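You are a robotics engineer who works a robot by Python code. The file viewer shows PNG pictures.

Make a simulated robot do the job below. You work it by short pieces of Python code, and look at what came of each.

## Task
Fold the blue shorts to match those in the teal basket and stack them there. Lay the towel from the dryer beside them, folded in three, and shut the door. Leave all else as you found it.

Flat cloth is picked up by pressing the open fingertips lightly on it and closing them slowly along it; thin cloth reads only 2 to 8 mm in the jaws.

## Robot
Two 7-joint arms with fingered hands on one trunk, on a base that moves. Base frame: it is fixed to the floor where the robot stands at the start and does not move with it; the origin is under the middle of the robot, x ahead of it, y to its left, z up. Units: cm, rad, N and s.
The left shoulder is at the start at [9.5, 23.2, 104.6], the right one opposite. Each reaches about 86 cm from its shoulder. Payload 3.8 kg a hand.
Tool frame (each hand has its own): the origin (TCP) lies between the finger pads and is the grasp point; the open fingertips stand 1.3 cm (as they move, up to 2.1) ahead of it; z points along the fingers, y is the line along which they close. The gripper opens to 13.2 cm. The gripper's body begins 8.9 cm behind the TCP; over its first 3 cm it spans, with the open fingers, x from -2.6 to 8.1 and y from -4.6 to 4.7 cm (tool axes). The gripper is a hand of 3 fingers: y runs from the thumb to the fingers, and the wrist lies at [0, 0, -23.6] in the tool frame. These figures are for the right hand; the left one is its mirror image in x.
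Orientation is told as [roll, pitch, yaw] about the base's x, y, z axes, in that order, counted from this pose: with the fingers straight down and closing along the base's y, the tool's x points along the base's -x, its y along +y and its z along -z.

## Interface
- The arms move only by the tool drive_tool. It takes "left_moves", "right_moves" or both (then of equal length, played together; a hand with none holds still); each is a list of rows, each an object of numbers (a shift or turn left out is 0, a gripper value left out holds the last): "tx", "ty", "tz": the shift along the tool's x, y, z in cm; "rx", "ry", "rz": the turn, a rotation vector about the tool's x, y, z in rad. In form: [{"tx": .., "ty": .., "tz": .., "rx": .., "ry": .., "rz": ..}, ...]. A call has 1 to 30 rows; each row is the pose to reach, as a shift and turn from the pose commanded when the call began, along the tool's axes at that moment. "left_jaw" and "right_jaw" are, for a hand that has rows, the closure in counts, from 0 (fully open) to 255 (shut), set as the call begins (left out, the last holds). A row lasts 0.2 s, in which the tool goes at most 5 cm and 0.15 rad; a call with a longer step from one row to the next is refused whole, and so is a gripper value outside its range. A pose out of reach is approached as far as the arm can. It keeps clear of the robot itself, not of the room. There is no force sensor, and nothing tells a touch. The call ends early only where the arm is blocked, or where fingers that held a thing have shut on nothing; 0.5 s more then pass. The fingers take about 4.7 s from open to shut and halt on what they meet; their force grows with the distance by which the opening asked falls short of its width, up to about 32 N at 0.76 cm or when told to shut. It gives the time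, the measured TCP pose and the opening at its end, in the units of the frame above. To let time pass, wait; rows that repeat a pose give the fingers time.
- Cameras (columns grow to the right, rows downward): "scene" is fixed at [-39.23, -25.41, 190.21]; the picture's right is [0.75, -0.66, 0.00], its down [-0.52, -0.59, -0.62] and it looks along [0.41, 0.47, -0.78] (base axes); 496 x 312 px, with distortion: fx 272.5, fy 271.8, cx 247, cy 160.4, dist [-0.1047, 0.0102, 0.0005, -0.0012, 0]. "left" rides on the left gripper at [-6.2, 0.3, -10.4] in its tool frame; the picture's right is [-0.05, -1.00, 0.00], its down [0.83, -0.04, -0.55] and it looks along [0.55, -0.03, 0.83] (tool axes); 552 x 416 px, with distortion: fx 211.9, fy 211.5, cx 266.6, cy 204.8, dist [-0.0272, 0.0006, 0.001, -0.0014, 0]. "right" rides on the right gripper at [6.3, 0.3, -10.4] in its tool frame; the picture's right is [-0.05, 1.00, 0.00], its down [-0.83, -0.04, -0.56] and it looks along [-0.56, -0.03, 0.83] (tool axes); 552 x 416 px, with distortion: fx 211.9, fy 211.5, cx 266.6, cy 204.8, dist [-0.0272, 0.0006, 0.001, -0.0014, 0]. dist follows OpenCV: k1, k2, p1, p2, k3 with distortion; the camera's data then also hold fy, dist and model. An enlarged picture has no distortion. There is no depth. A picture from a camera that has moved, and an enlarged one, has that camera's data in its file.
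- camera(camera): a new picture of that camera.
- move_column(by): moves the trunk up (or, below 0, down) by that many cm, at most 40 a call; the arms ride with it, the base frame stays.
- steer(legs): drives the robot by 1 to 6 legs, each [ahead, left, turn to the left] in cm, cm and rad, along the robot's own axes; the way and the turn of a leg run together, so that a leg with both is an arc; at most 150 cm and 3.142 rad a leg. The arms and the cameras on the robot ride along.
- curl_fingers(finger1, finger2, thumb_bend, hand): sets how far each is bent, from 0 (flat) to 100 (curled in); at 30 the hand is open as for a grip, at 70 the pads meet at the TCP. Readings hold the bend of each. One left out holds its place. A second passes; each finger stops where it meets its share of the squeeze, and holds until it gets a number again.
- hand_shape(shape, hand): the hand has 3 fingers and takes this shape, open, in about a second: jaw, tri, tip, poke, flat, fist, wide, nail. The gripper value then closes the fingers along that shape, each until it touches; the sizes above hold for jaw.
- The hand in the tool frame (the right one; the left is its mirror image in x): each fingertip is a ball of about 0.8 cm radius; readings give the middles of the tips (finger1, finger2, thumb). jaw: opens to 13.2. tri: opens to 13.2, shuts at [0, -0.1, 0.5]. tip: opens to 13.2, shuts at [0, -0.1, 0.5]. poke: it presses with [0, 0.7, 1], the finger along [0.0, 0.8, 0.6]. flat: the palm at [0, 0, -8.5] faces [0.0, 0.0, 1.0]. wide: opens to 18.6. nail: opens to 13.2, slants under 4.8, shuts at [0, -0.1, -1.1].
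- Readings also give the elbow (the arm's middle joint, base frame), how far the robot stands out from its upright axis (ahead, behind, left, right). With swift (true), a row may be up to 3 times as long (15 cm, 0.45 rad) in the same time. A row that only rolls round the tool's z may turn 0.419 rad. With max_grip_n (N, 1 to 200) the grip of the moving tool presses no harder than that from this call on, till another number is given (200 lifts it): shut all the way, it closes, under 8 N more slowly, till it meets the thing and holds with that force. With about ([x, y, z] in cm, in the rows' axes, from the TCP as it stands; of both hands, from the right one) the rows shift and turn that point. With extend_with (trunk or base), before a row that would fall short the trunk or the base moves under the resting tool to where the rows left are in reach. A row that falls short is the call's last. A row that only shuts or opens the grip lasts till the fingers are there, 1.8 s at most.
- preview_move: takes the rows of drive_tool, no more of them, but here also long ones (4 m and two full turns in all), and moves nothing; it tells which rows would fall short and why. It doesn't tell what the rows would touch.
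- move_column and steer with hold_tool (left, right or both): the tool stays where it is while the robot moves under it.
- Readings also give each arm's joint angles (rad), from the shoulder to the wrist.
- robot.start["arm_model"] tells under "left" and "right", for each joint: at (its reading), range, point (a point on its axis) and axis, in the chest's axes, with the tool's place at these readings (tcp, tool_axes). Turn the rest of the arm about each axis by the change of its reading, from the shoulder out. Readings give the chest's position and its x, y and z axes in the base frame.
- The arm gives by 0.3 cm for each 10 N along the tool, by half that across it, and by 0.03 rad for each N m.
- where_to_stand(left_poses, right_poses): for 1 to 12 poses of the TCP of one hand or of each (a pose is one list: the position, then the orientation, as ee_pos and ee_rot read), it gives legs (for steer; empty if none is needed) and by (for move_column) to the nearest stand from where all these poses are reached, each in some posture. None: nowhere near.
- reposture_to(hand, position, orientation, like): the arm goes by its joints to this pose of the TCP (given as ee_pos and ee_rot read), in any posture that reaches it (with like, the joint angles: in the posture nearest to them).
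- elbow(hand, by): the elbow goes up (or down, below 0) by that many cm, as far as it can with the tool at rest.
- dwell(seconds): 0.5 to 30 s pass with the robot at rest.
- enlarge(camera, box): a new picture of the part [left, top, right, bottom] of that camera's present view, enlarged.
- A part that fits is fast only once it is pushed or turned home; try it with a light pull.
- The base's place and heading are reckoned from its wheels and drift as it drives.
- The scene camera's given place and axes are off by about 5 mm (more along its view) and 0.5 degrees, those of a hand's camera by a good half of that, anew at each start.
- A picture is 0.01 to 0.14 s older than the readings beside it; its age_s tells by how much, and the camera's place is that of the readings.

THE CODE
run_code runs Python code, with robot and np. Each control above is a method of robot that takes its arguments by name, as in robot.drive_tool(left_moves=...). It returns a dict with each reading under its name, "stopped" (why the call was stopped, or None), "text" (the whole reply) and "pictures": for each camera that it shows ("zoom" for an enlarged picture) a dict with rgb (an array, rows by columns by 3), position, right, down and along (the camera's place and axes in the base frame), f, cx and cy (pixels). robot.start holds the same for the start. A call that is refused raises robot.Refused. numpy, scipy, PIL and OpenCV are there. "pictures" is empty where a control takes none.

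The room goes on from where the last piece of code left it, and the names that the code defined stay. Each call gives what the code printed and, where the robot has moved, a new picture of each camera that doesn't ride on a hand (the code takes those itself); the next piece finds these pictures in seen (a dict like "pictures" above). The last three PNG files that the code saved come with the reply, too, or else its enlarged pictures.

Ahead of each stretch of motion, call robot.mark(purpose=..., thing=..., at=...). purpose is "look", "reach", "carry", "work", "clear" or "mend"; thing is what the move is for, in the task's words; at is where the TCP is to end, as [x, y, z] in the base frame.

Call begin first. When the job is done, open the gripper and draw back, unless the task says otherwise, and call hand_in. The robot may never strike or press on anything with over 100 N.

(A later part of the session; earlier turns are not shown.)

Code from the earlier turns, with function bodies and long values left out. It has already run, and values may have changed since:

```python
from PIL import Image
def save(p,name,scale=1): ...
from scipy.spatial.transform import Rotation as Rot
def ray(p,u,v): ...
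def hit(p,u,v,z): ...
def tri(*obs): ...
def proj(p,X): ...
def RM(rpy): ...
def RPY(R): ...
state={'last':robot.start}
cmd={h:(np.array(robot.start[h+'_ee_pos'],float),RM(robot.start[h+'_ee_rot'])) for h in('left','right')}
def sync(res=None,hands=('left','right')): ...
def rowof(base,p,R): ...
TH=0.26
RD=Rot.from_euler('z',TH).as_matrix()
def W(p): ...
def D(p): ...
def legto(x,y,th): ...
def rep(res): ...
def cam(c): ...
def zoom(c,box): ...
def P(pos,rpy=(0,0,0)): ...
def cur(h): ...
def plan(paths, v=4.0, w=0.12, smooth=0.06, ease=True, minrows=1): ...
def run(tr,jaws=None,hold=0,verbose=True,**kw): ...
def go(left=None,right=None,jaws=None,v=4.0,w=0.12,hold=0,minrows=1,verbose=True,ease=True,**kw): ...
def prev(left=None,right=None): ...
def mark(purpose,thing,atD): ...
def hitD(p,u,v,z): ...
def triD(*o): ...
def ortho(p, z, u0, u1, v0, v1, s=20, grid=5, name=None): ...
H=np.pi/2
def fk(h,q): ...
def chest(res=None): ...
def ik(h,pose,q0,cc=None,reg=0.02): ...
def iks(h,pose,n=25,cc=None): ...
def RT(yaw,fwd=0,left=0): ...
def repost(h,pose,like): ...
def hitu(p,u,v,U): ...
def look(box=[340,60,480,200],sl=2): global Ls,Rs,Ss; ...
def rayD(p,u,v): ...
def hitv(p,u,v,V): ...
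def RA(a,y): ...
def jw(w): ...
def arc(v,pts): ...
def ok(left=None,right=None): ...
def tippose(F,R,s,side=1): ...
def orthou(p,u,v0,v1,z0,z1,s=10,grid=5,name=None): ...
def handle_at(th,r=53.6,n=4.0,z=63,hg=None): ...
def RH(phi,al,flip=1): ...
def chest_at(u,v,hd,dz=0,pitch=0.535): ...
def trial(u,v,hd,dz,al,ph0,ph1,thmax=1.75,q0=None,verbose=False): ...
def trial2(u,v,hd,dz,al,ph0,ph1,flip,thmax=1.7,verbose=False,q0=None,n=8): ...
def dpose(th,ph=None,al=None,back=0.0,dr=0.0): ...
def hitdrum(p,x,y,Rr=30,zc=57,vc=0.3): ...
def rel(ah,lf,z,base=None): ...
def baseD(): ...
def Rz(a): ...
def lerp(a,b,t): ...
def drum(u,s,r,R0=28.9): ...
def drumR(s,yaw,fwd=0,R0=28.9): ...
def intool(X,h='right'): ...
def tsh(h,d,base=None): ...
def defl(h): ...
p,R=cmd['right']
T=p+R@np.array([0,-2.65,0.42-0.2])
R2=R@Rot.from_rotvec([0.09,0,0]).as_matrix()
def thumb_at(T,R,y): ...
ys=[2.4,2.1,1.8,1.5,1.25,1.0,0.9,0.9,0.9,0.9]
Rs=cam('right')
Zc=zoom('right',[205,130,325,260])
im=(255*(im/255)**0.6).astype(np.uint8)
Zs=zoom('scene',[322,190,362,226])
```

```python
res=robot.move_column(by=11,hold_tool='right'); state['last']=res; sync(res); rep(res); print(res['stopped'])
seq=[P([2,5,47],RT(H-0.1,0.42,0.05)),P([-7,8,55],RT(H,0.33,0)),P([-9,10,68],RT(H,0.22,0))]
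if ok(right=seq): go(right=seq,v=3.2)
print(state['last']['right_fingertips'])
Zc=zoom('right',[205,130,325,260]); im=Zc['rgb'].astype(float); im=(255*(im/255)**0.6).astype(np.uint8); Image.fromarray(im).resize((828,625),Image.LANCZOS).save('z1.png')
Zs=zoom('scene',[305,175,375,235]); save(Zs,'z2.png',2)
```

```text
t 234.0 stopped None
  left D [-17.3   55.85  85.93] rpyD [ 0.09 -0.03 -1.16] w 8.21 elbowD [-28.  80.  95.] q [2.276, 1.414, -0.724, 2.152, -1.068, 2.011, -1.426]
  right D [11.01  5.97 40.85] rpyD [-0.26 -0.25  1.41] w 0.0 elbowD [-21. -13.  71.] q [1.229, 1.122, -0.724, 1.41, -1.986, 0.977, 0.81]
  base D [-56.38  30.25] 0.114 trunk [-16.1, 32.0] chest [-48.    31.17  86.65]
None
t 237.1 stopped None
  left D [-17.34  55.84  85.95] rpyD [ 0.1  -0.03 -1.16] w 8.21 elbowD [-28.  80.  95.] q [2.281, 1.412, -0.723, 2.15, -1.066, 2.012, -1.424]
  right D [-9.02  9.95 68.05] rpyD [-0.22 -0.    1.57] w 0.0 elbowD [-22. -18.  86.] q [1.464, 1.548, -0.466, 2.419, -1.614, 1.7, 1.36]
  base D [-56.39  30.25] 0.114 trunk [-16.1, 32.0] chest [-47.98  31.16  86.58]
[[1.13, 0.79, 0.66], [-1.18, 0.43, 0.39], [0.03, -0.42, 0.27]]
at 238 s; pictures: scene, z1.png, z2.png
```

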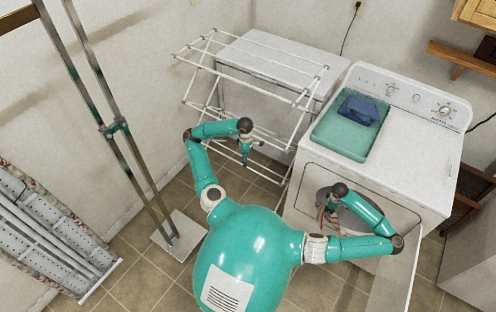

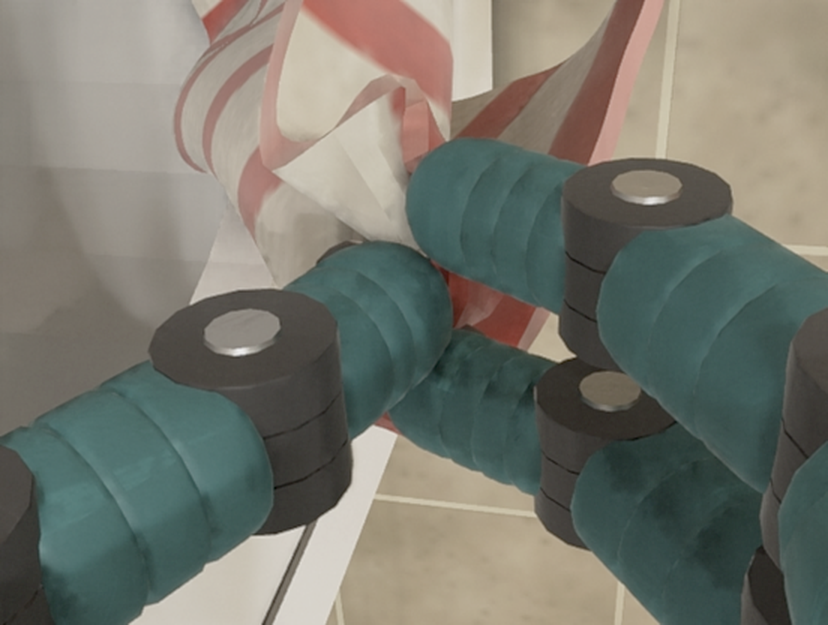

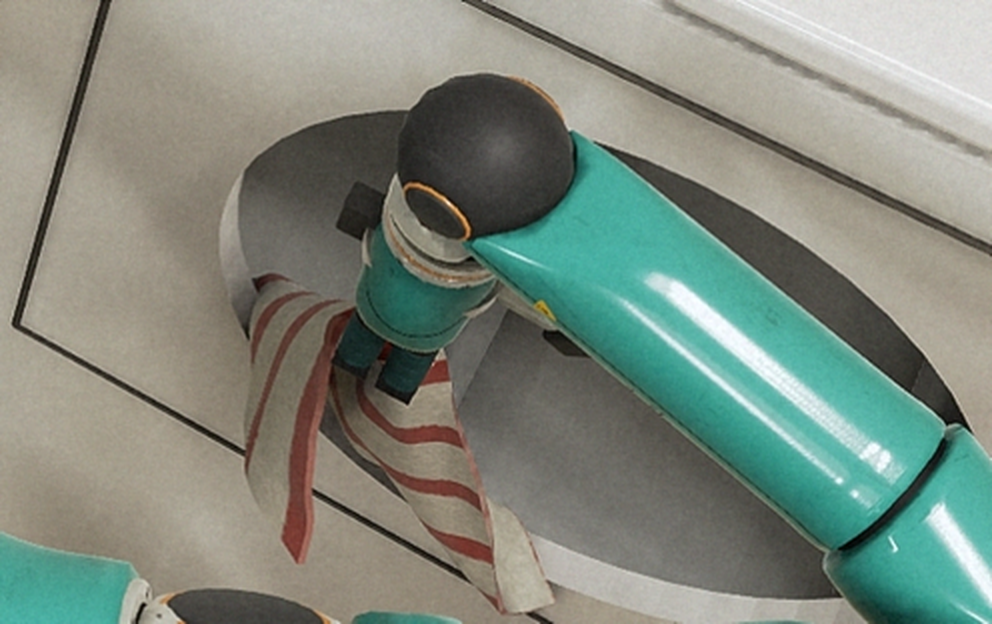

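```python
res=robot.move_column(by=17); state['last']=res; sync(res); rep(res); print(res['stopped'],res['right_fingertips'])
Rs=cam('right'); save(Rs,'r.png',2)
Ls=cam('left'); save(Ls,'l.png',1.5)
Zs=zoom('scene',[295,170,375,240]); save(Zs,'z2.png',2)
```

```text
t 241.9 stopped None
  left D [-17.33  55.79 102.88] rpyD [ 0.09 -0.03 -1.16] w 8.21 elbowD [-30.  79. 112.] q [2.08, 1.339, -0.745, 2.039, -1.155, 2.009, -1.531]
  right D [-9.    9.94 84.97] rpyD [-0.23  0.    1.57] w 0.0 elbowD [-24. -17.  99.] q [1.309, 1.361, -0.454, 2.292, -1.702, 1.801, 1.278]
  base D [-56.38  30.25] 0.114 trunk [-33.1, 15.0] chest [-51.57  30.76 103.09]
None [[1.13, 0.79, 0.66], [-1.18, 0.43, 0.39], [0.03, -0.42, 0.27]]
at 244 s; pictures: scene, r.png, l.png, z2.png
```

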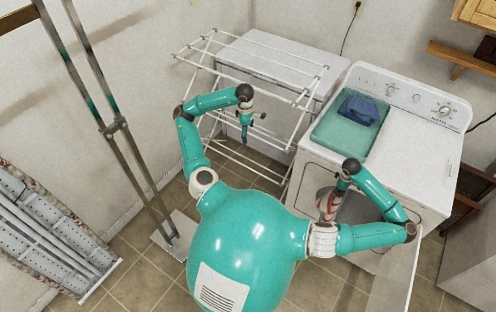

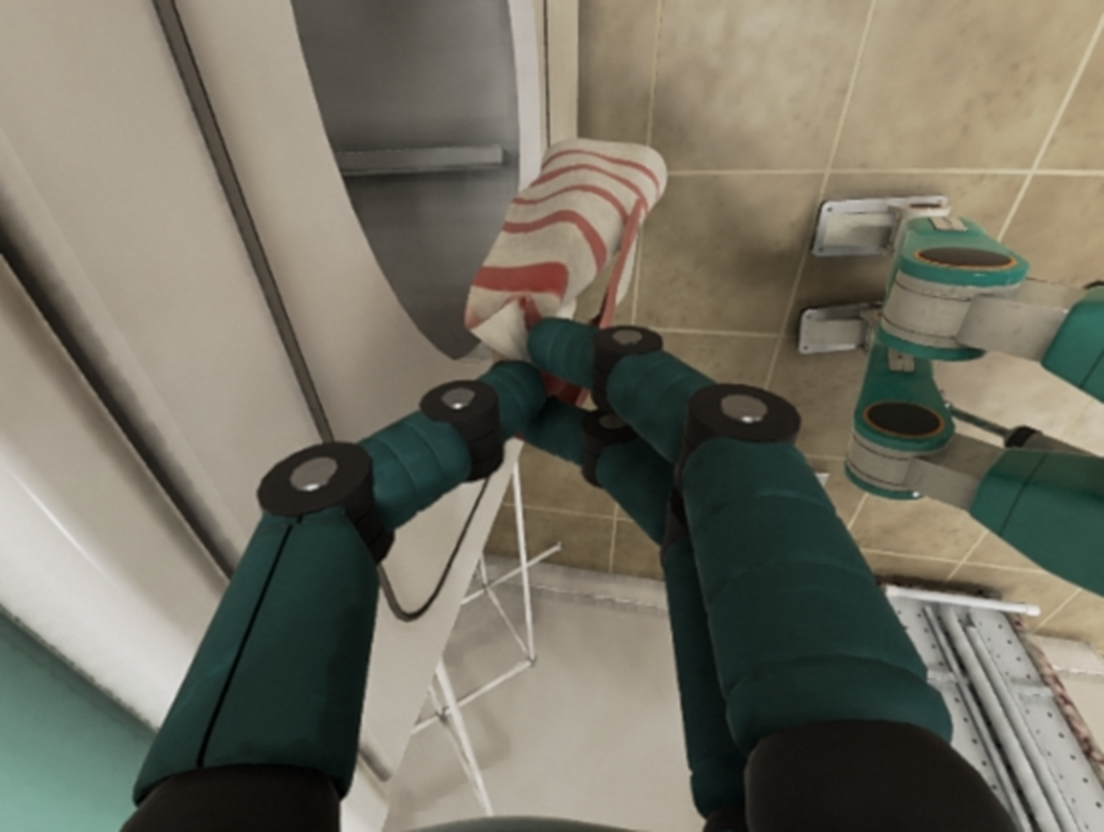

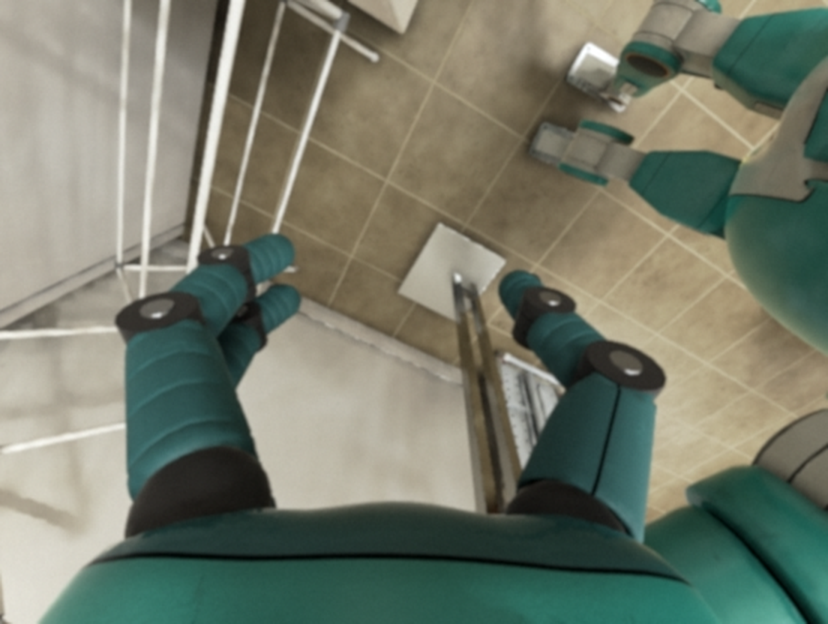

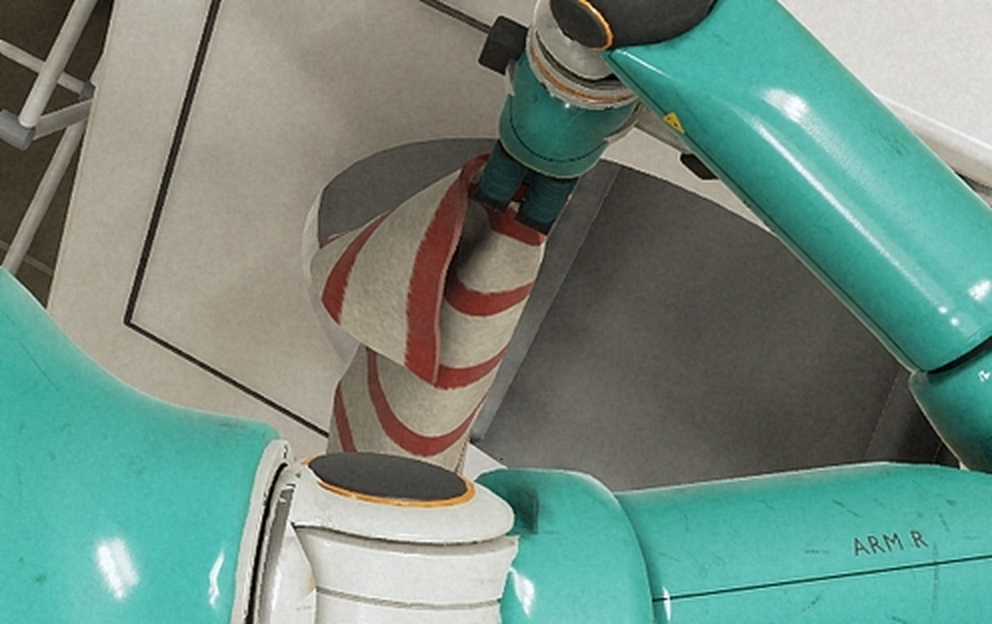

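```python
Zc=zoom('right',[260,70,360,200]); save(Zc,'z1.png',2)
c2,e=triD((Zs,437/2,387/2),(Rs,641/2,197/2)); print(c2,e)
def onray(p,x,y,X,d):
    o,r=rayD(p,x,y); b=r@(o-X); c=(o-X)@(o-X)-d*d; disc=b*b-c
    return [o+r*(-b+s*np.sqrt(max(disc,0))) for s in(-1,1)],disc
print('stripe1',onray(Zs,405/2,362/2,c2,1.85))
print('stripe2',onray(Zs,338/2,322/2,c2,6.2))
print('red up',onray(Zs,443/2,290/2,c2,8))
```

```text
[-11.55   8.03  64.65] [0.62, 0.62]
stripe1 ([array([-11.11,  10.87,  64.98]), array([-11.11,  10.87,  64.98])], np.float64(-4.919702920364216))
stripe2 ([array([-11.08,  15.29,  65.34]), array([-11.08,  15.29,  65.34])], np.float64(-14.95657403176665))
red up ([array([-9.92, 10.76, 71.99]), array([-4.21, 10.93, 63.34])], np.float64(26.84841914073695))
at 247 s; pictures: z1.png
```

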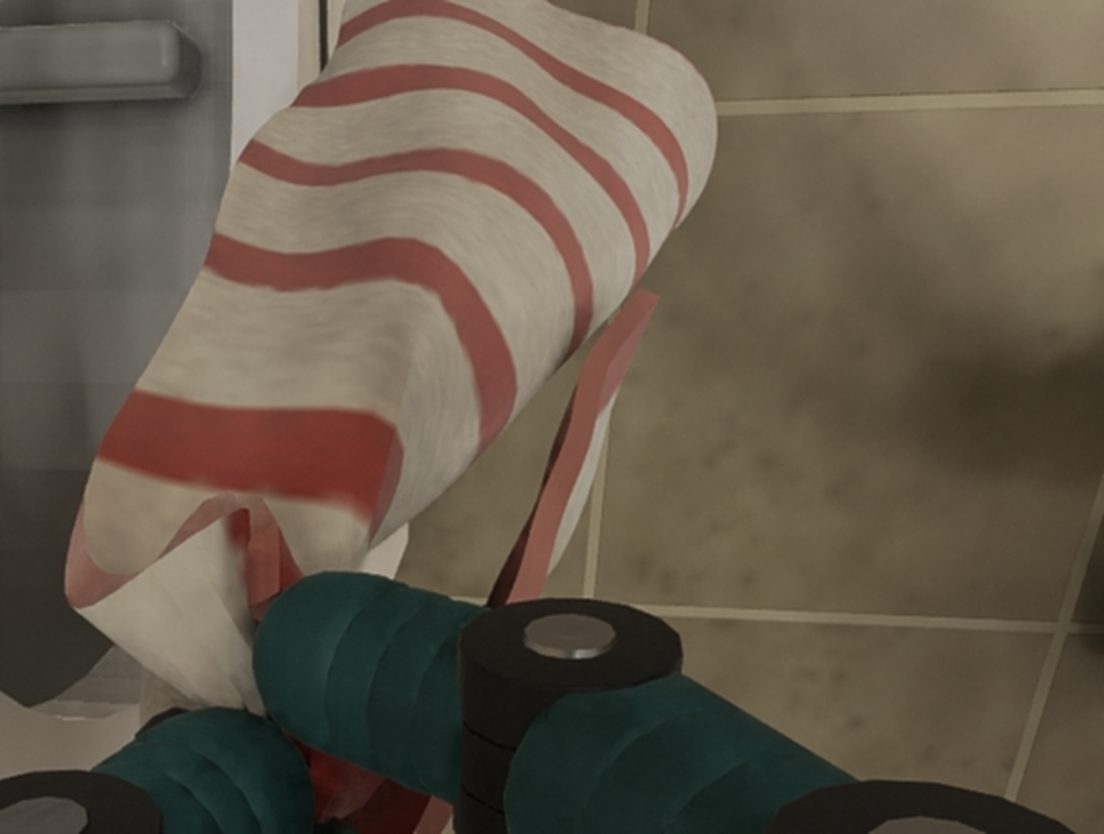

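```python
qr0=np.array(state['last']['right_joint angles']); ql0=np.array(state['last']['left_joint angles'])
def RL(az,pitch=0.0,roll=0.0):
    # left hand: fingers along azimuth az (pitch>0 down), tool x up
    a=np.array([np.cos(az)*np.cos(pitch),np.sin(az)*np.cos(pitch),-np.sin(pitch)])
    return RA(a,[np.sin(az),-np.cos(az),0])@Rot.from_rotvec([0,0,roll]).as_matrix()
for pin in ([-9,22,95],[-9,30,95],[-8,40,95],[-9,30,108]):
  for psi in (0.6,0.3,0.0):
    best=None
    Rr=Rz(psi)@RT(0,0,-0.1)
    q,e,m,el=ik('right',P(pin,Rr),qr0,reg=0.08)
    g=np.array(pin)+Rz(psi-H)@np.array([-2.1,0.2,-18.2]); az=psi-H+1.33-0.3
    s=iks('left',P(g,RL(az)),n=8)
    print(pin,psi,'R',q.round(1),round(e,1),round(m,2),'| L',[(o[0].round(1).tolist(),round(o[2],2),o[3].round(0).tolist()) for o in s[:2]])
```

```text
[-9, 22, 95] 0.6 R [ 2.5  1.2 -1.5  1.9 -1.2  1.6  2.4] 0.0 0.38 | L [([0.8, -0.0, -1.1, 1.7, -1.3, -1.3, -0.3], np.float64(0.38), [-44.0, 50.0, 71.0]), ([0.6, -0.1, -1.0, 1.7, 1.7, 1.2, 2.8], np.float64(0.21), [-48.0, 48.0, 70.0])]
[-9, 22, 95] 0.3 R [ 2.5  1.1 -1.6  1.9 -1.2  1.6  2.6] 0.0 0.35 | L [([0.8, 0.2, -1.1, 1.9, -1.1, -1.0, -0.3], np.float64(0.59), [-42.0, 57.0, 71.0]), ([0.5, 0.0, -0.9, 1.9, -1.2, -0.7, -0.5], np.float64(0.42), [-51.0, 52.0, 70.0])]
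[-9, 22, 95] 0.0 R [ 2.5  1.1 -1.6  1.9 -1.1  1.6  2.9] 0.0 0.09 | L [([0.6, 0.2, -0.8, 2.0, -0.6, -0.4, -0.9], np.float64(0.51), [-49.0, 58.0, 70.0]), ([0.8, 0.4, -1.0, 2.0, -0.8, -0.7, -0.4], np.float64(0.5), [-41.0, 63.0, 72.0])]
[-9, 30, 95] 0.6 R [ 2.5  0.9 -1.5  1.8 -1.2  1.6  2.4] 0.0 0.42 | L [([0.6, 0.1, -1.0, 2.0, -1.3, -1.1, -0.4], np.float64(0.54), [-48.0, 55.0, 70.0]), ([0.4, -0.0, -0.8, 2.0, -1.4, -0.8, -0.4], np.float64(0.35), [-55.0, 50.0, 70.0])]
[-9, 30, 95] 0.3 R [ 2.5  0.9 -1.6  1.7 -1.1  1.6  2.7] 0.0 0.29 | L [([0.3, 0.1, -0.7, 2.1, 2.2, 0.5, 2.4], np.float64(0.42), [-56.0, 54.0, 70.0]), ([0.4, 0.1, -0.7, 2.1, -1.0, -0.5, -0.7], np.float64(0.42), [-55.0, 56.0, 70.0])]
[-9, 30, 95] 0.0 R [ 2.6  0.9 -1.7  1.7 -1.1  1.5  3. ] 0.0 0.04 | L [([0.5, 0.4, -0.6, 2.1, -0.4, -0.4, -0.9], np.float64(0.39), [-51.0, 64.0, 71.0]), ([0.6, 0.5, -0.7, 2.1, -0.7, -0.5, -0.6], np.float64(0.38), [-48.0, 67.0, 72.0])]
[-8, 40, 95] 0.6 R [ 2.5  0.6 -1.6  1.4 -1.1  1.6  2.4] 0.0 0.42 | L [([0.3, 0.0, -0.6, 2.1, 1.9, 0.6, 2.5], np.float64(0.37), [-59.0, 54.0, 70.0]), ([0.3, 0.1, -0.6, 2.1, -1.2, -0.7, -0.5], np.float64(0.37), [-57.0, 56.0, 70.0])]
[-8, 40, 95] 0.3 R [ 2.6  0.6 -1.6  1.4 -1.1  1.6  2.7] 0.0 0.33 | L [([0.3, 0.3, -0.4, 2.2, -0.6, -0.4, -0.9], np.float64(0.31), [-57.0, 61.0, 70.0]), ([0.4, 0.4, -0.6, 2.2, -0.8, -0.5, -0.6], np.float64(0.3), [-55.0, 66.0, 71.0])]
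[-8, 40, 95] 0.0 R [ 2.6  0.6 -1.7  1.4 -1.   1.5  2.9] 0.0 0.09 | L [([0.3, 0.2, -0.1, 2.2, -2.2, 0.5, 0.8], np.float64(0.36), [-57.0, 59.0, 70.0]), ([0.4, 0.6, -0.5, 2.2, -0.2, -0.2, -0.9], np.float64(0.35), [-52.0, 72.0, 74.0])]
[-9, 30, 108] 0.6 R [ 2.7  0.9 -1.5  1.5 -1.   1.8  2.3] 0.0 0.19 | L [([0.7, -0.0, -0.9, 2.2, 2.0, 1.2, 2.3], np.float64(0.28), [-46.0, 50.0, 70.0]), ([0.8, 0.0, -0.9, 2.2, -1.1, -1.4, -0.8], np.float64(0.28), [-43.0, 52.0, 71.0])]
[-9, 30, 108] 0.3 R [ 2.7  0.9 -1.6  1.5 -1.   1.8  2.6] 0.0 0.19 | L [([0.6, 0.1, -0.7, 2.4, 2.5, 1.0, 2.0], np.float64(0.13), [-48.0, 53.0, 70.0]), ([0.7, 0.2, -0.8, 2.4, -0.7, -1.1, -0.9], np.float64(0.12), [-43.0, 58.0, 71.0])]
[-9, 30, 108] 0.0 R [ 2.8  0.9 -1.6  1.4 -0.9  1.8  2.8] 0.0 0.17 | L [([0.7, 0.4, -0.6, 2.4, -0.1, -0.8, -1.1], np.float64(0.09), [-43.0, 64.0, 72.0]), ([1.2, 0.8, -1.1, 2.4, -0.5, -1.1, -0.3], np.float64(0.07), [-31.0, 74.0, 85.0])]
at 247 s; pictures: none, as the robot has not moved
```

```python
pin=np.array([-9,19,96]); psi=0.3
Rr=Rz(psi)@RT(0,0.0,-0.1)
g=pin+Rz(psi-H)@np.array([-2.1,0.2,-18.2]); az=psi-H+1.33-0.3
Lp=P(g-10*RL(az)[:,2]+[0,2,0],RL(az-0.1,0.05)); print(g,az,D(Lp[0]))
qL,e,m,el=ik('left',Lp,np.array([0.8,0.2,-1.1,1.9,-1.1,-1.0,-0.3]),reg=0.05); print(qL.round(2),e,m,el)
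c,C=chest()
def fkpose(h,q):
    p,R,_,_=fk(h,q); return (c+C@p,C@R)
Lw=[]
for t in np.linspace(0,1,7)[1:]:
    ps=fkpose('left',ql0*(1-t)+qL*t); Lw.append(ps); print(D(ps[0]).round(0),(RD.T@ps[1])[:,2].round(2),D(c+C@fk('left',ql0*(1-t)+qL*t)[2][3]).round(0))
Lw[-1]=Lp
Rw=[lerp(cmd['right'],P(pin,Rr),t) for t in np.linspace(0,1,7)[1:]]
print(ok(left=Lw,right=Rw))
```

```text
[-9.43 21.07 77.8 ] -0.24079632679489643 [-19.14  25.45  77.8 ]
[ 0.46  0.25 -1.11  2.21 -1.13 -0.91 -0.58] 0.0018670795524343886 0.3039119575410032 [-53.29  59.14  69.69]
[-17.  42.  93.] [-0.11 -0.41 -0.91] [-27.  77. 104.]
[-21.  30.  87.] [-0.26 -0.77 -0.58] [-26.  75.  95.]
[-23.  21.  87.] [-0.17 -0.98 -0.12] [-29.  72.  85.]
[-21.  18.  88.] [ 0.18 -0.96  0.23] [-35.  69.  77.]
[-19.  20.  85.] [ 0.65 -0.71  0.27] [-44.  64.  72.]
[-19.  25.  78.] [ 0.94 -0.33 -0.05] [-53.  59.  70.]
left hand would fall short: row 6 (row 6: the arm would meet the robot's body; short by 1.7 cm and 1.047 rad; another posture of the arm reaches the last pose; with extend_with the robot looks for a place from which the rows are in reach)
left fingertips at the last pose, as now bent (base frame): [[22.9, 3.6, 76.7], [23.1, 3.6, 79.1], [23.7, 13.7, 77.9]]
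right fingertips at the last pose, as now bent (base frame): [[33.0, 5.1, 95.3], [35.2, 6.1, 95.6], [34.6, 4.8, 95.8]]
False
at 249 s; pictures: scene
```

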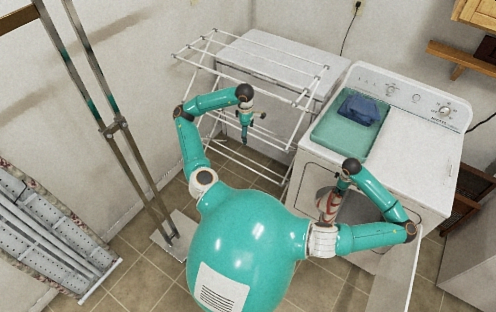

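```python
def ptxt(left=None,right=None):
    a={h+'_moves':[rowof(cmd[h],*q) for q in p] for h,p in(('left',left),('right',right)) if p is not None}
    t=robot.preview_move(**a)['text']; return 'OK' if 'every row is in reach' in t else t.split('\n')[0][:170]
for pin,psi,mis,pitch in [([-8,12,100],0.0,0.3,0.1),([-8,20,100],0.05,0.3,0.1),([-8,28,100],0.1,0.3,0.1),([-8,20,106],0.05,0.3,0.1),([-8,20,92],0.05,0.3,0.1),([-8,20,100],0.05,0.3,0.35),([2,20,100],0.1,0.2,0.1)]:
    pin=np.array(pin,float); Rr=Rz(psi)@RT(0,0.0,-0.1)
    g=pin+Rz(psi-H)@np.array([-2.1,0.2,-18.2]); az=psi-H+1.33-mis
    Lp=P(g-8*RL(az,pitch)[:,2],RL(az,pitch)); Lg=P(g,RL(az,pitch))
    m1=P([-18,42,92],RA([0.1,-0.5,-0.85],[-0.7,-0.7,0])); 
    Lw=[lerp(cmd['left'],Lp,t) for t in (0.25,0.5,0.75,1)]+[Lg]
    Rw=[lerp(cmd['right'],P(pin,Rr),t) for t in (0.3,0.6,0.9,1,1)]
    print(pin,psi,pitch,round(az,2),ptxt(Lw,Rw))
```

```text
[ -8.  12. 100.] 0.0 0.1 -0.54 left hand would fall short: row 3, 4, 5 (row 3: the arm would meet the robot's body; short by 4.7 cm and 0.279 rad; another posture of the arm reaches the last pose; with
[ -8.  20. 100.] 0.05 0.1 -0.49 left hand would fall short: row 2, 3, 4 (row 2: joint 4, 6 at its end (1 is at the shoulder); short by 4.0 cm and 0.297 rad; another posture of the arm reaches the last p
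[ -8.  28. 100.] 0.1 0.1 -0.44 left hand would fall short: row 2, 3, 4, 5 (row 2: joint 4, 6 at its end (1 is at the shoulder); short by 4.5 cm and 0.401 rad; another posture of the arm reaches the las
[ -8.  20. 106.] 0.05 0.1 -0.49 left hand would fall short: row 2, 3, 4, 5 (row 2: joint 4, 6 at its end (1 is at the shoulder); short by 2.4 cm and 0.192 rad; another posture of the arm reaches the las
[-8. 20. 92.] 0.05 0.1 -0.49 left hand would fall short: row 2, 3, 4, 5 (row 2: joint 4, 6 at its end (1 is at the shoulder); short by 6.1 cm and 0.401 rad; another posture of the arm reaches the las
[ -8.  20. 100.] 0.05 0.35 -0.49 left hand would fall short: row 2, 3, 4 (row 2: joint 4, 6 at its end (1 is at the shoulder); short by 0.5 cm and 0.035 rad; another posture of the arm reaches the last p
[  2.  20. 100.] 0.1 0.1 -0.34 OK
at 249 s; pictures: scene
```

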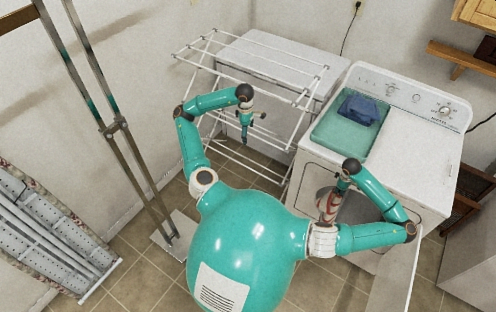

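```python
b=W([-68,19,0]); leg=legto(b[0],b[1],TH); print(leg)
mark('carry','towel',[-11,7,100])
res=robot.steer(legs=[leg]); state['last']=res; sync(res); rep(res); print(res['stopped'],res['right_fingertips'])
B=baseD()
for pr,psi,mis,pitch in [((57,-15,100),0.0,0.2,0.1),((58,-10,100),0.05,0.2,0.1),((58,-10,100),0.05,0.2,0.0),((59,-12,104),0.0,0.15,0.1)]:
    pin=np.array(rel(*pr,B)); Rr=Rz(psi)@RT(0,0.0,-0.1)
    g=pin+Rz(psi-H)@np.array([-2.1,0.2,-18.2]); az=psi-H+1.33-mis
    Lp=P(g-8*RL(az,pitch)[:,2],RL(az,pitch)); Lg=P(g,RL(az,pitch))
    Lw=[lerp(cmd['left'],Lp,t) for t in (0.25,0.5,0.75,1)]+[Lg]
    Rw=[lerp(cmd['right'],P(pin,Rr),t) for t in (0.3,0.6,0.9,1,1)]
    print(pin.round(1),psi,pitch,round(az,2),ptxt(Lw,Rw))
Rs=cam('right'); save(Rs,'r.png',1.5)
```

```text
[-12.25061215787874, -10.575786734122511, -0.11399999999999999]
t 250.4 stopped None
  left D [-26.44  39.94 102.99] rpyD [ 0.1  -0.03 -1.27] w 8.21 elbowD [-37.  65. 112.] q [2.082, 1.339, -0.744, 2.037, -1.154, 2.009, -1.529]
  right D [-23.17  -6.57  85.02] rpyD [-0.22  0.    1.46] w 0.0 elbowD [-41. -32.  99.] q [1.312, 1.361, -0.454, 2.292, -1.698, 1.803, 1.278]
  base D [-68.04  18.37] 0.007 trunk [-33.1, 15.0] chest [-63.2   18.78 103.11]
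None [[1.13, 0.79, 0.66], [-1.18, 0.43, 0.39], [0.03, -0.42, 0.27]]
[-10.9   3.8 100. ] 0.0 0.1 -0.44 OK
[-10.    8.8 100. ] 0.05 0.1 -0.39 left hand would fall short: row 5 (row 5: joint 3, 5 at its end (1 is at the shoulder); short by 6.1 cm and 0.0 rad; another posture of the arm reaches the last pose; wit
[-10.    8.8 100. ] 0.05 0.0 -0.39 left hand would fall short: row 4, 5 (row 4: joint 3, 5 at its end (1 is at the shoulder); short by 0.4 cm and 0.035 rad; another posture of the arm reaches the last pose
[ -9.    6.8 104. ] 0.0 0.1 -0.39 OK
at 252 s; pictures: scene, r.png
```

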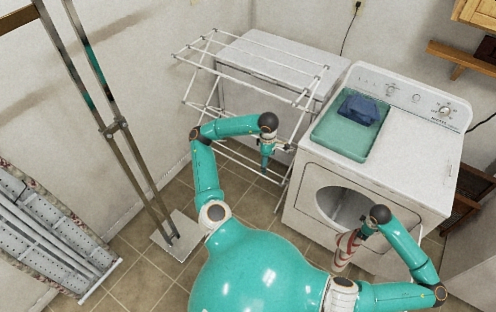

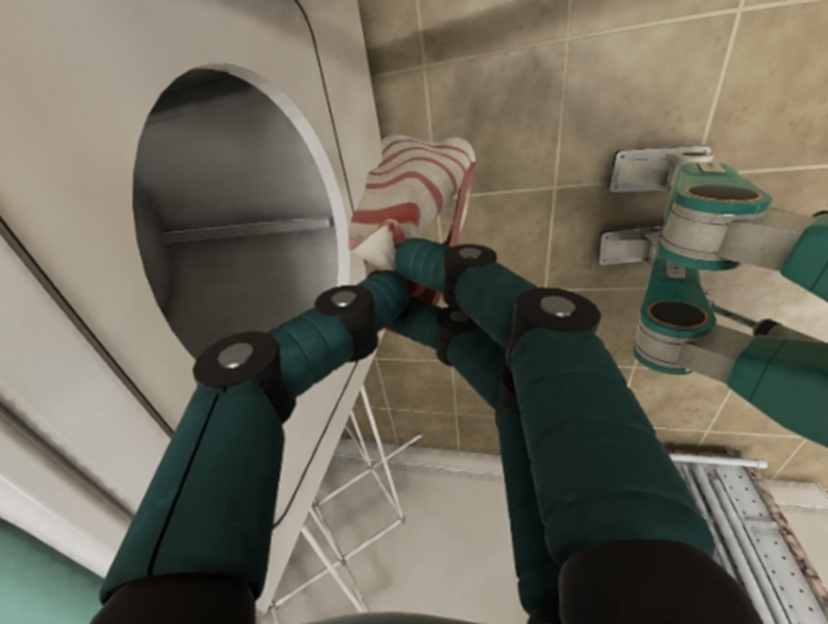

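```python
pin=np.array([-11,4,102.]); psi=0.0; pitch=0.1
Rr=Rz(psi)@RT(0,0.0,-0.1)
g=pin+Rz(psi-H)@np.array([-2.1,0.2,-18.2]); az=-0.42
Lp=P(g-9.5*RL(az,pitch)[:,2],RL(az,pitch)); Lg=P(g,RL(az,pitch))
Lw=[lerp(cmd['left'],Lp,t) for t in (0.25,0.5,0.75,1)]
Rw=[lerp(cmd['right'],P(pin,Rr),t) for t in (0.35,0.7,0.95,1)]
Lf=P([-14,22,106],RT(H,0.9)); Rf=P([-14,2,106],RT(H,0.6))
t=ptxt(Lw+[Lg,lerp(Lg,Lf,0.5),Lf],Rw+[Rw[-1],lerp(Rw[-1],Rf,0.5),Rf]); print(t)
if t=='OK':
    mark('reach','towel',g)
    go(left=Lw,right=Rw,jaws={'left':jw(4.5)},v=4,w=0.13)
    Ls=cam('left'); save(Ls,'l.png',2); Rs=cam('right'); save(Rs,'r.png',1.5)
    x,y=proj(cam('scene'),np.array([W(g)]))[0]; Zs=zoom('scene',[x-40,y-38,x+40,y+30]); save(Zs,'z2.png',2)
```

```text
OK
t 261.1 stopped None
  left D [-19.5    9.91  84.72] rpyD [0.01 1.47 2.73] w 4.54 elbowD [-33.  26. 115.] q [2.637, 0.075, -2.375, 2.19, -2.855, 1.731, -1.843]
  right D [-10.95   4.02 102.05] rpyD [-0.1  0.   0. ] w 0.07 elbowD [-31. -14. 119.] q [2.498, 0.962, -1.506, 1.286, -1.218, 1.845, 2.447]
  base D [-68.08  18.35] 0.007 trunk [-33.1, 15.0] chest [-63.17  18.77 103.03]
at 261 s; pictures: scene, l.png, r.png, z2.png
```

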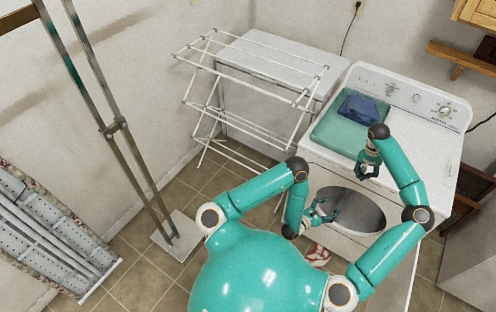

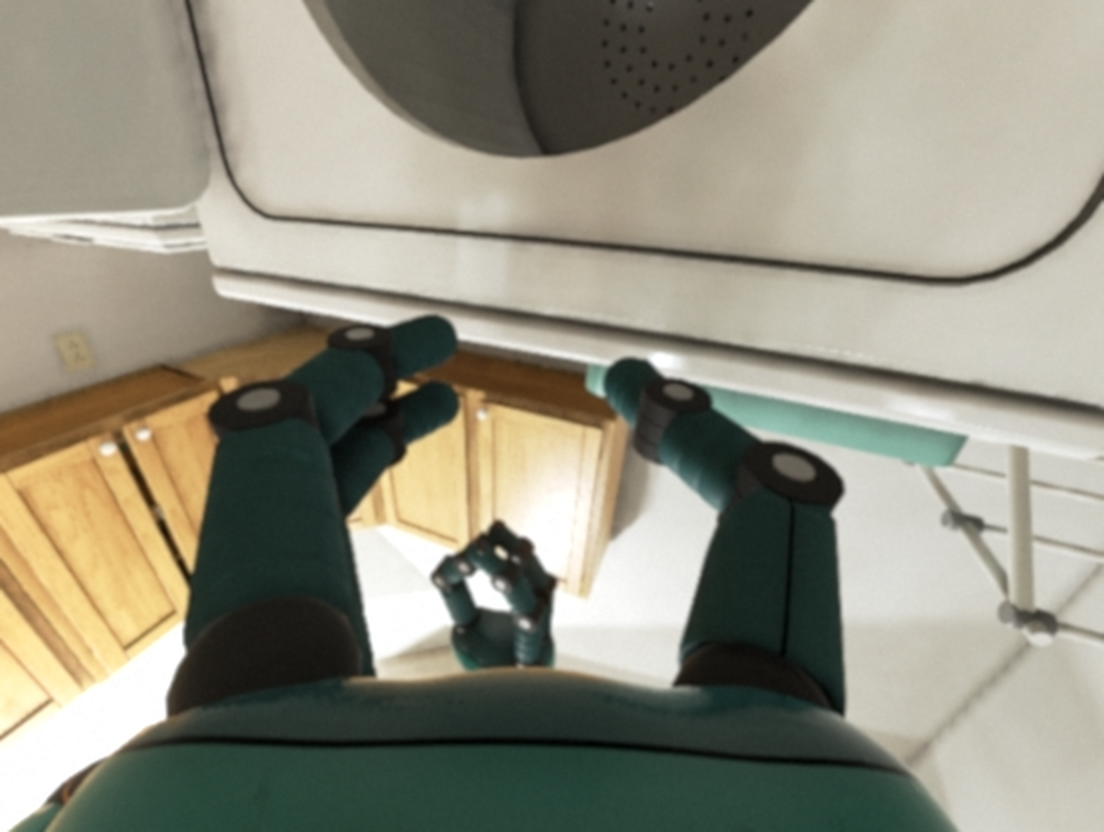

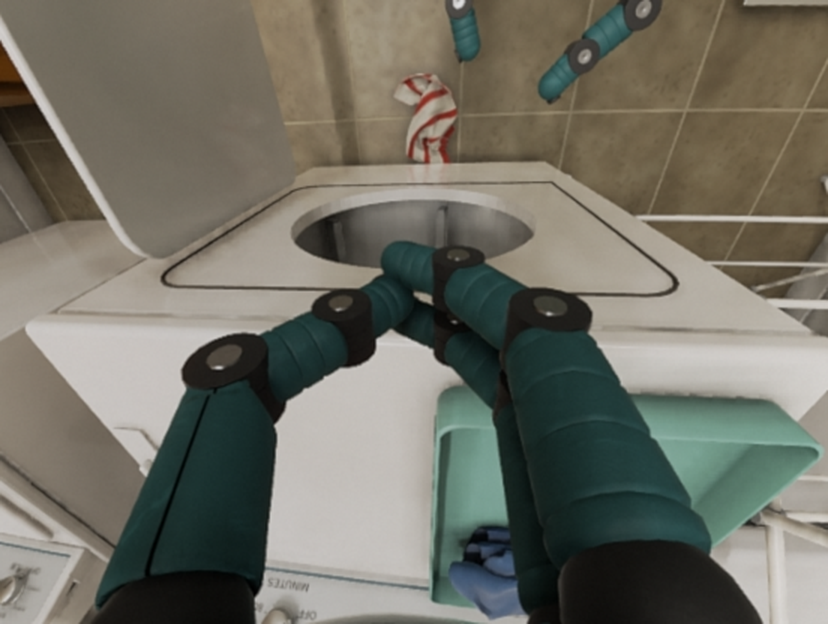

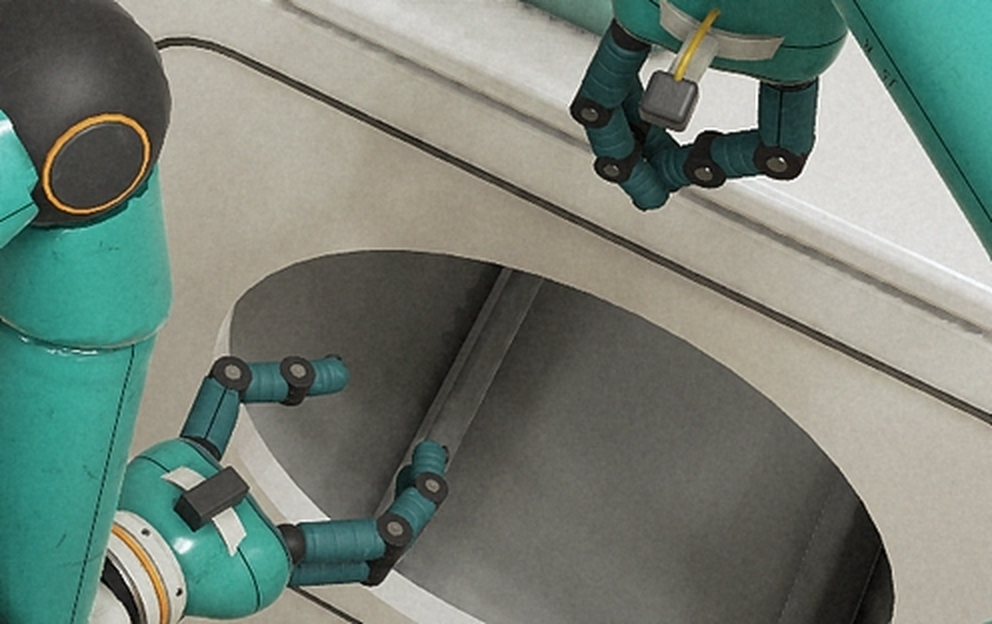

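```python
print(state['last']['right_fingertips'],state['last']['right_bend'])
Zf=zoom('right',[240,35,330,120]); save(Zf,'z1.png',2)
Zs=zoom('scene',[295,232,345,275]); save(Zs,'z2.png',2)
ortho(Zf,2,-28,3,-12,20,s=30,name='o1.png');
```

```text
[[1.19, 0.35, 0.46], [-1.21, 0.41, 0.56], [0.01, -0.42, -0.03]] [71.0, 71.0, 71.0]
at 261 s; pictures: z1.png, z2.png, o1.png
```

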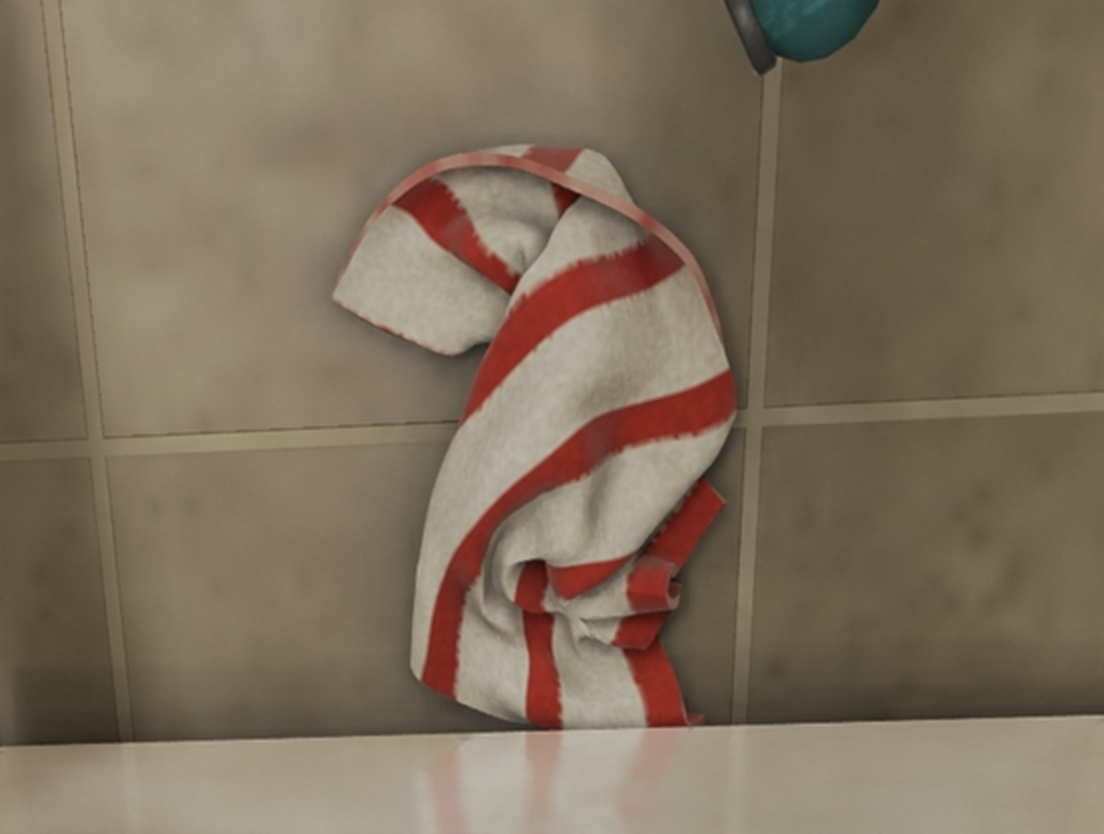

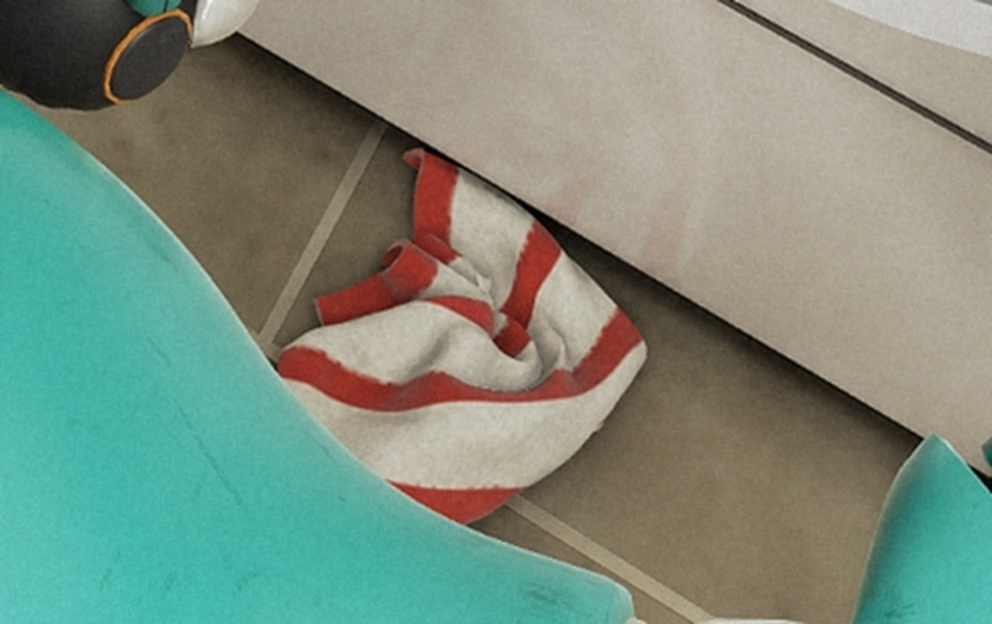

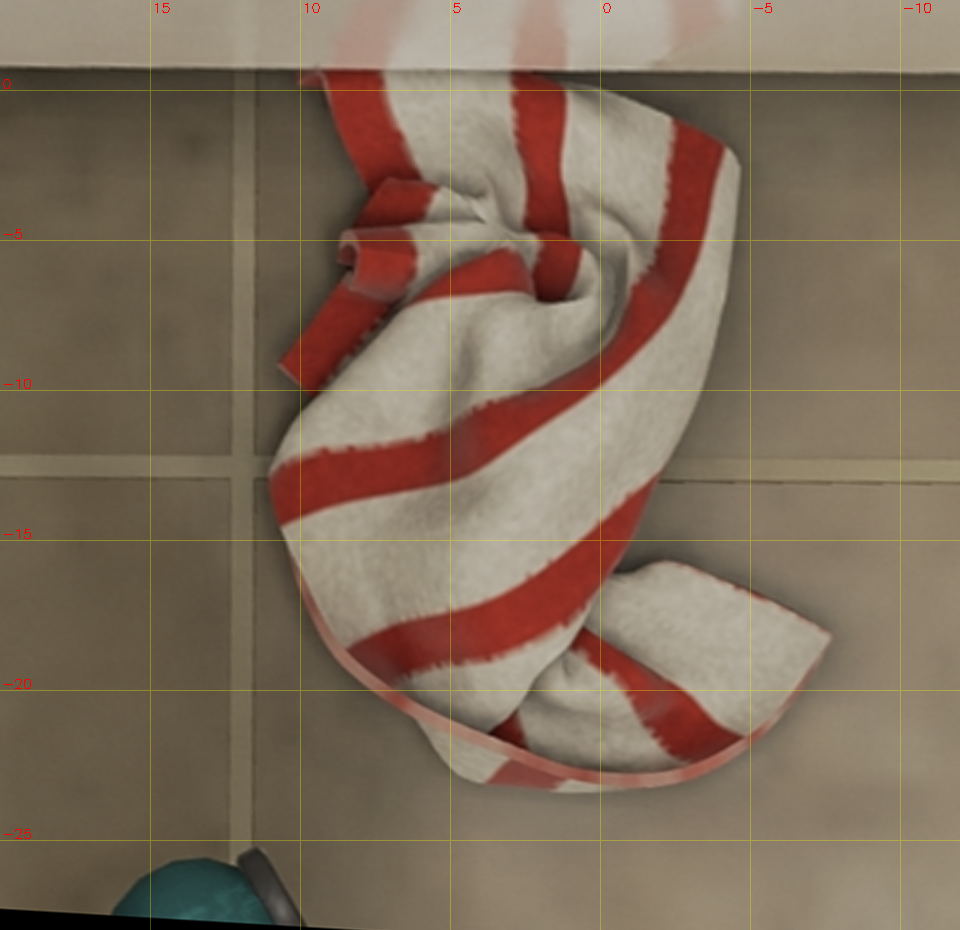

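```python
ql0=np.array(state['last']['left_joint angles']); qr0=np.array(state['last']['right_joint angles']); c,C=chest()
Lpark=P([-20,38,101],RT(1.2,0.2))
qL,e,m,el=ik('left',Lpark,np.array([2.6,1.3,-1.5,1.9,-1.15,1.7,0.7]),reg=0.05); print(qL.round(2),e,m,el)
Lw=[]
for t in np.linspace(0,1,6)[1:]:
    qq=ql0*(1-t)+qL*t; ps=fkpose('left',qq); Lw.append(ps); print(D(ps[0]).round(0),(RD.T@ps[1])[:,2].round(2),D(c+C@fk('left',qq)[2][3]).round(0))
Lw[-1]=Lpark
Rlow=P([-14,0,47],RT(1.0,0.2))
Rw=[P([-11,2,95],RT(0.15,0.05)),P([-12,0,84],RT(0.35,0.1)),P([-13,0,72],RT(0.55,0.15)),P([-14,0,60],RT(0.8,0.2)),Rlow]
q=qr0
for p in Rw:
    q,e,m,el=ik('right',p,q,reg=0.08); print(D(p[0]).round(1),q.round(2),round(e,2),round(m,2),el.round(0))
print(ptxt(Lw,Rw))
Lw2=[lerp(cmd['left'],Lpark,t) for t in np.linspace(0,1,6)[1:]]; print(ptxt(Lw2,Rw))
```

```text
[ 2.42  1.37 -1.31  1.96 -1.26  1.69  0.78] 0.002160305908327449 0.3171256324657392 [-38.2   63.68 116.89]
[-14.  17.  88.] [ 0.98 -0.01 -0.2 ] [-30.  33. 117.]
[-13.  24.  90.] [ 0.86  0.29 -0.42] [-29.  41. 118.]
[-14.  30.  92.] [ 0.62  0.39 -0.68] [-30.  49. 118.]
[-16.  35.  96.] [ 0.37  0.27 -0.89] [-33.  57. 118.]
[-20.  38. 101.] [ 0.2  -0.   -0.98] [-38.  64. 117.]
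[-11.   2.  95.] [ 2.4   1.13 -1.55  1.53 -1.24  1.59  2.33] 0.01 0.42 [-32. -20. 116.]
[-12.  -0.  84.] [ 2.13  1.21 -1.49  1.75 -1.46  1.41  2.23] 0.0 0.6 [-33. -23. 110.]
[-13.   0.  72.] [ 1.84  1.16 -1.44  1.82 -1.76  1.25  2.15] 0.0 0.69 [-32. -24. 103.]
[-14.  -0.  60.] [ 1.56  1.04 -1.42  1.74 -2.07  1.12  1.97] 0.0 0.78 [-33. -23.  95.]
[-14.  -0.  47.] [ 1.42  0.83 -1.51  1.38 -2.18  0.89  1.72] 0.01 0.69 [-34. -19.  88.]
left hand would fall short: row 4 (row 4: joint 3, 4, 5 at its end (1 is at the shoulder); short by 4.3 cm and 3.543 rad; another posture of the arm reaches the last pose
left hand would fall short: row 1, 2, 3, 4, 5 (row 1: joint 3, 5 at its end (1 is at the shoulder); short by 3.7 cm and 0.209 rad; another posture of the arm reaches the
at 261 s; pictures: scene
```

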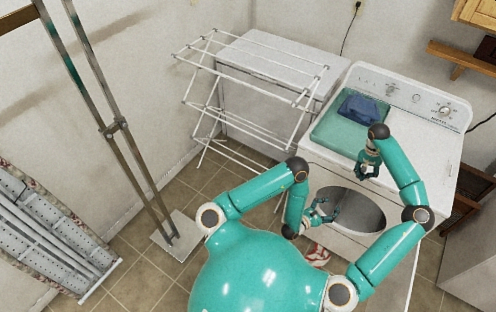

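```python
mark('mend','towel',[-20,-5,2])
res=repost('left',Lpark,qL)
if ok(right=Rw): go(right=Rw,jaws={'right':jw(7)},v=4.6)
Rs=cam('right'); save(Rs,'r.png',2)
```

```text
t 264.8 stopped None
  left D [-20.07  37.95 100.96] rpyD [-0.19 -0.07  1.2 ] w 4.54 elbowD [-38.  64. 116.] q [2.37, 1.361, -1.25, 1.957, -1.271, 1.714, 0.784]
  right D [-10.94   4.03 101.97] rpyD [-0.1  0.  -0. ] w 0.2 elbowD [-31. -14. 119.] q [2.494, 0.962, -1.506, 1.29, -1.218, 1.841, 2.449]
  base D [-68.07  18.35] 0.007 trunk [-33.1, 15.0] chest [-63.17  18.76 103.11]
t 268.1 stopped None
  left D [-20.05  37.96 100.95] rpyD [-0.19 -0.07  1.2 ] w 4.54 elbowD [-38.  64. 116.] q [2.372, 1.36, -1.25, 1.957, -1.271, 1.714, 0.782]
  right D [-14.06   0.16  46.99] rpyD [-0.17 -0.1   1.01] w 6.97 elbowD [-31. -17.  91.] q [1.609, 0.805, -1.827, 1.372, -2.058, 0.726, 1.857]
  base D [-68.08  18.35] 0.007 trunk [-33.1, 15.0] chest [-63.17  18.77 103.08]
at 268 s; pictures: scene, r.png
```

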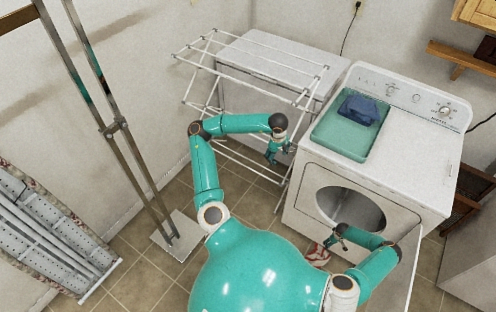

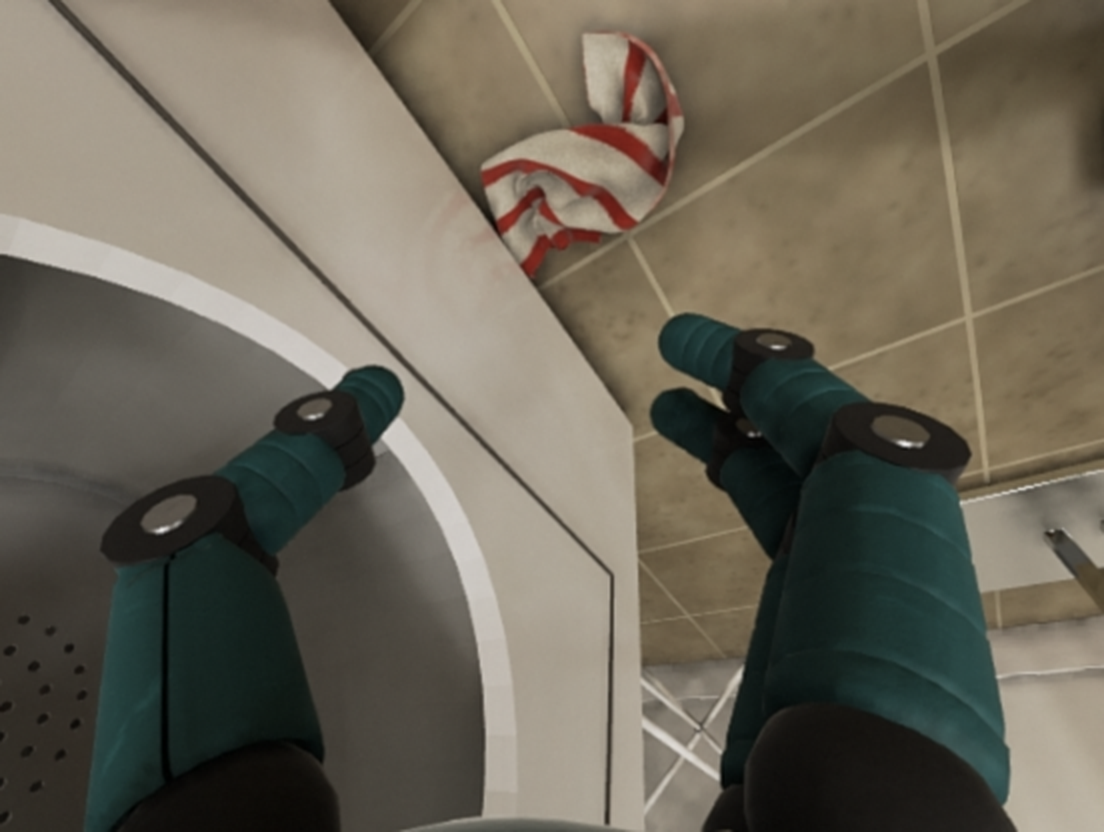

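```python
Fa=zoom('right',[220,5,370,145])
res=robot.move_column(by=-24); state['last']=res; sync(res); rep(res); print(res['stopped'],res['stands out'])
Rs=cam('right'); save(Rs,'r.png',2); save(Fa,'z1.png',2)
```

```text
t 271.6 stopped None
  left D [-20.09  38.    77.08] rpyD [-0.19 -0.07  1.21] w 4.54 elbowD [-29.  64.  86.] q [2.33, 1.333, -0.738, 2.126, -1.253, 2.011, 1.023]
  right D [-13.97   0.11  23.11] rpyD [-0.17 -0.11  1.01] w 6.97 elbowD [-35. -23.  57.] q [1.265, 0.908, -0.998, 1.642, -2.464, 1.176, 1.651]
  base D [-68.08  18.35] 0.007 trunk [-9.1, 39.0] chest [-57.24  18.81  78.91]
None [60.0, 30.0, 52.0, 49.0]
at 272 s; pictures: scene, r.png, z1.png
```

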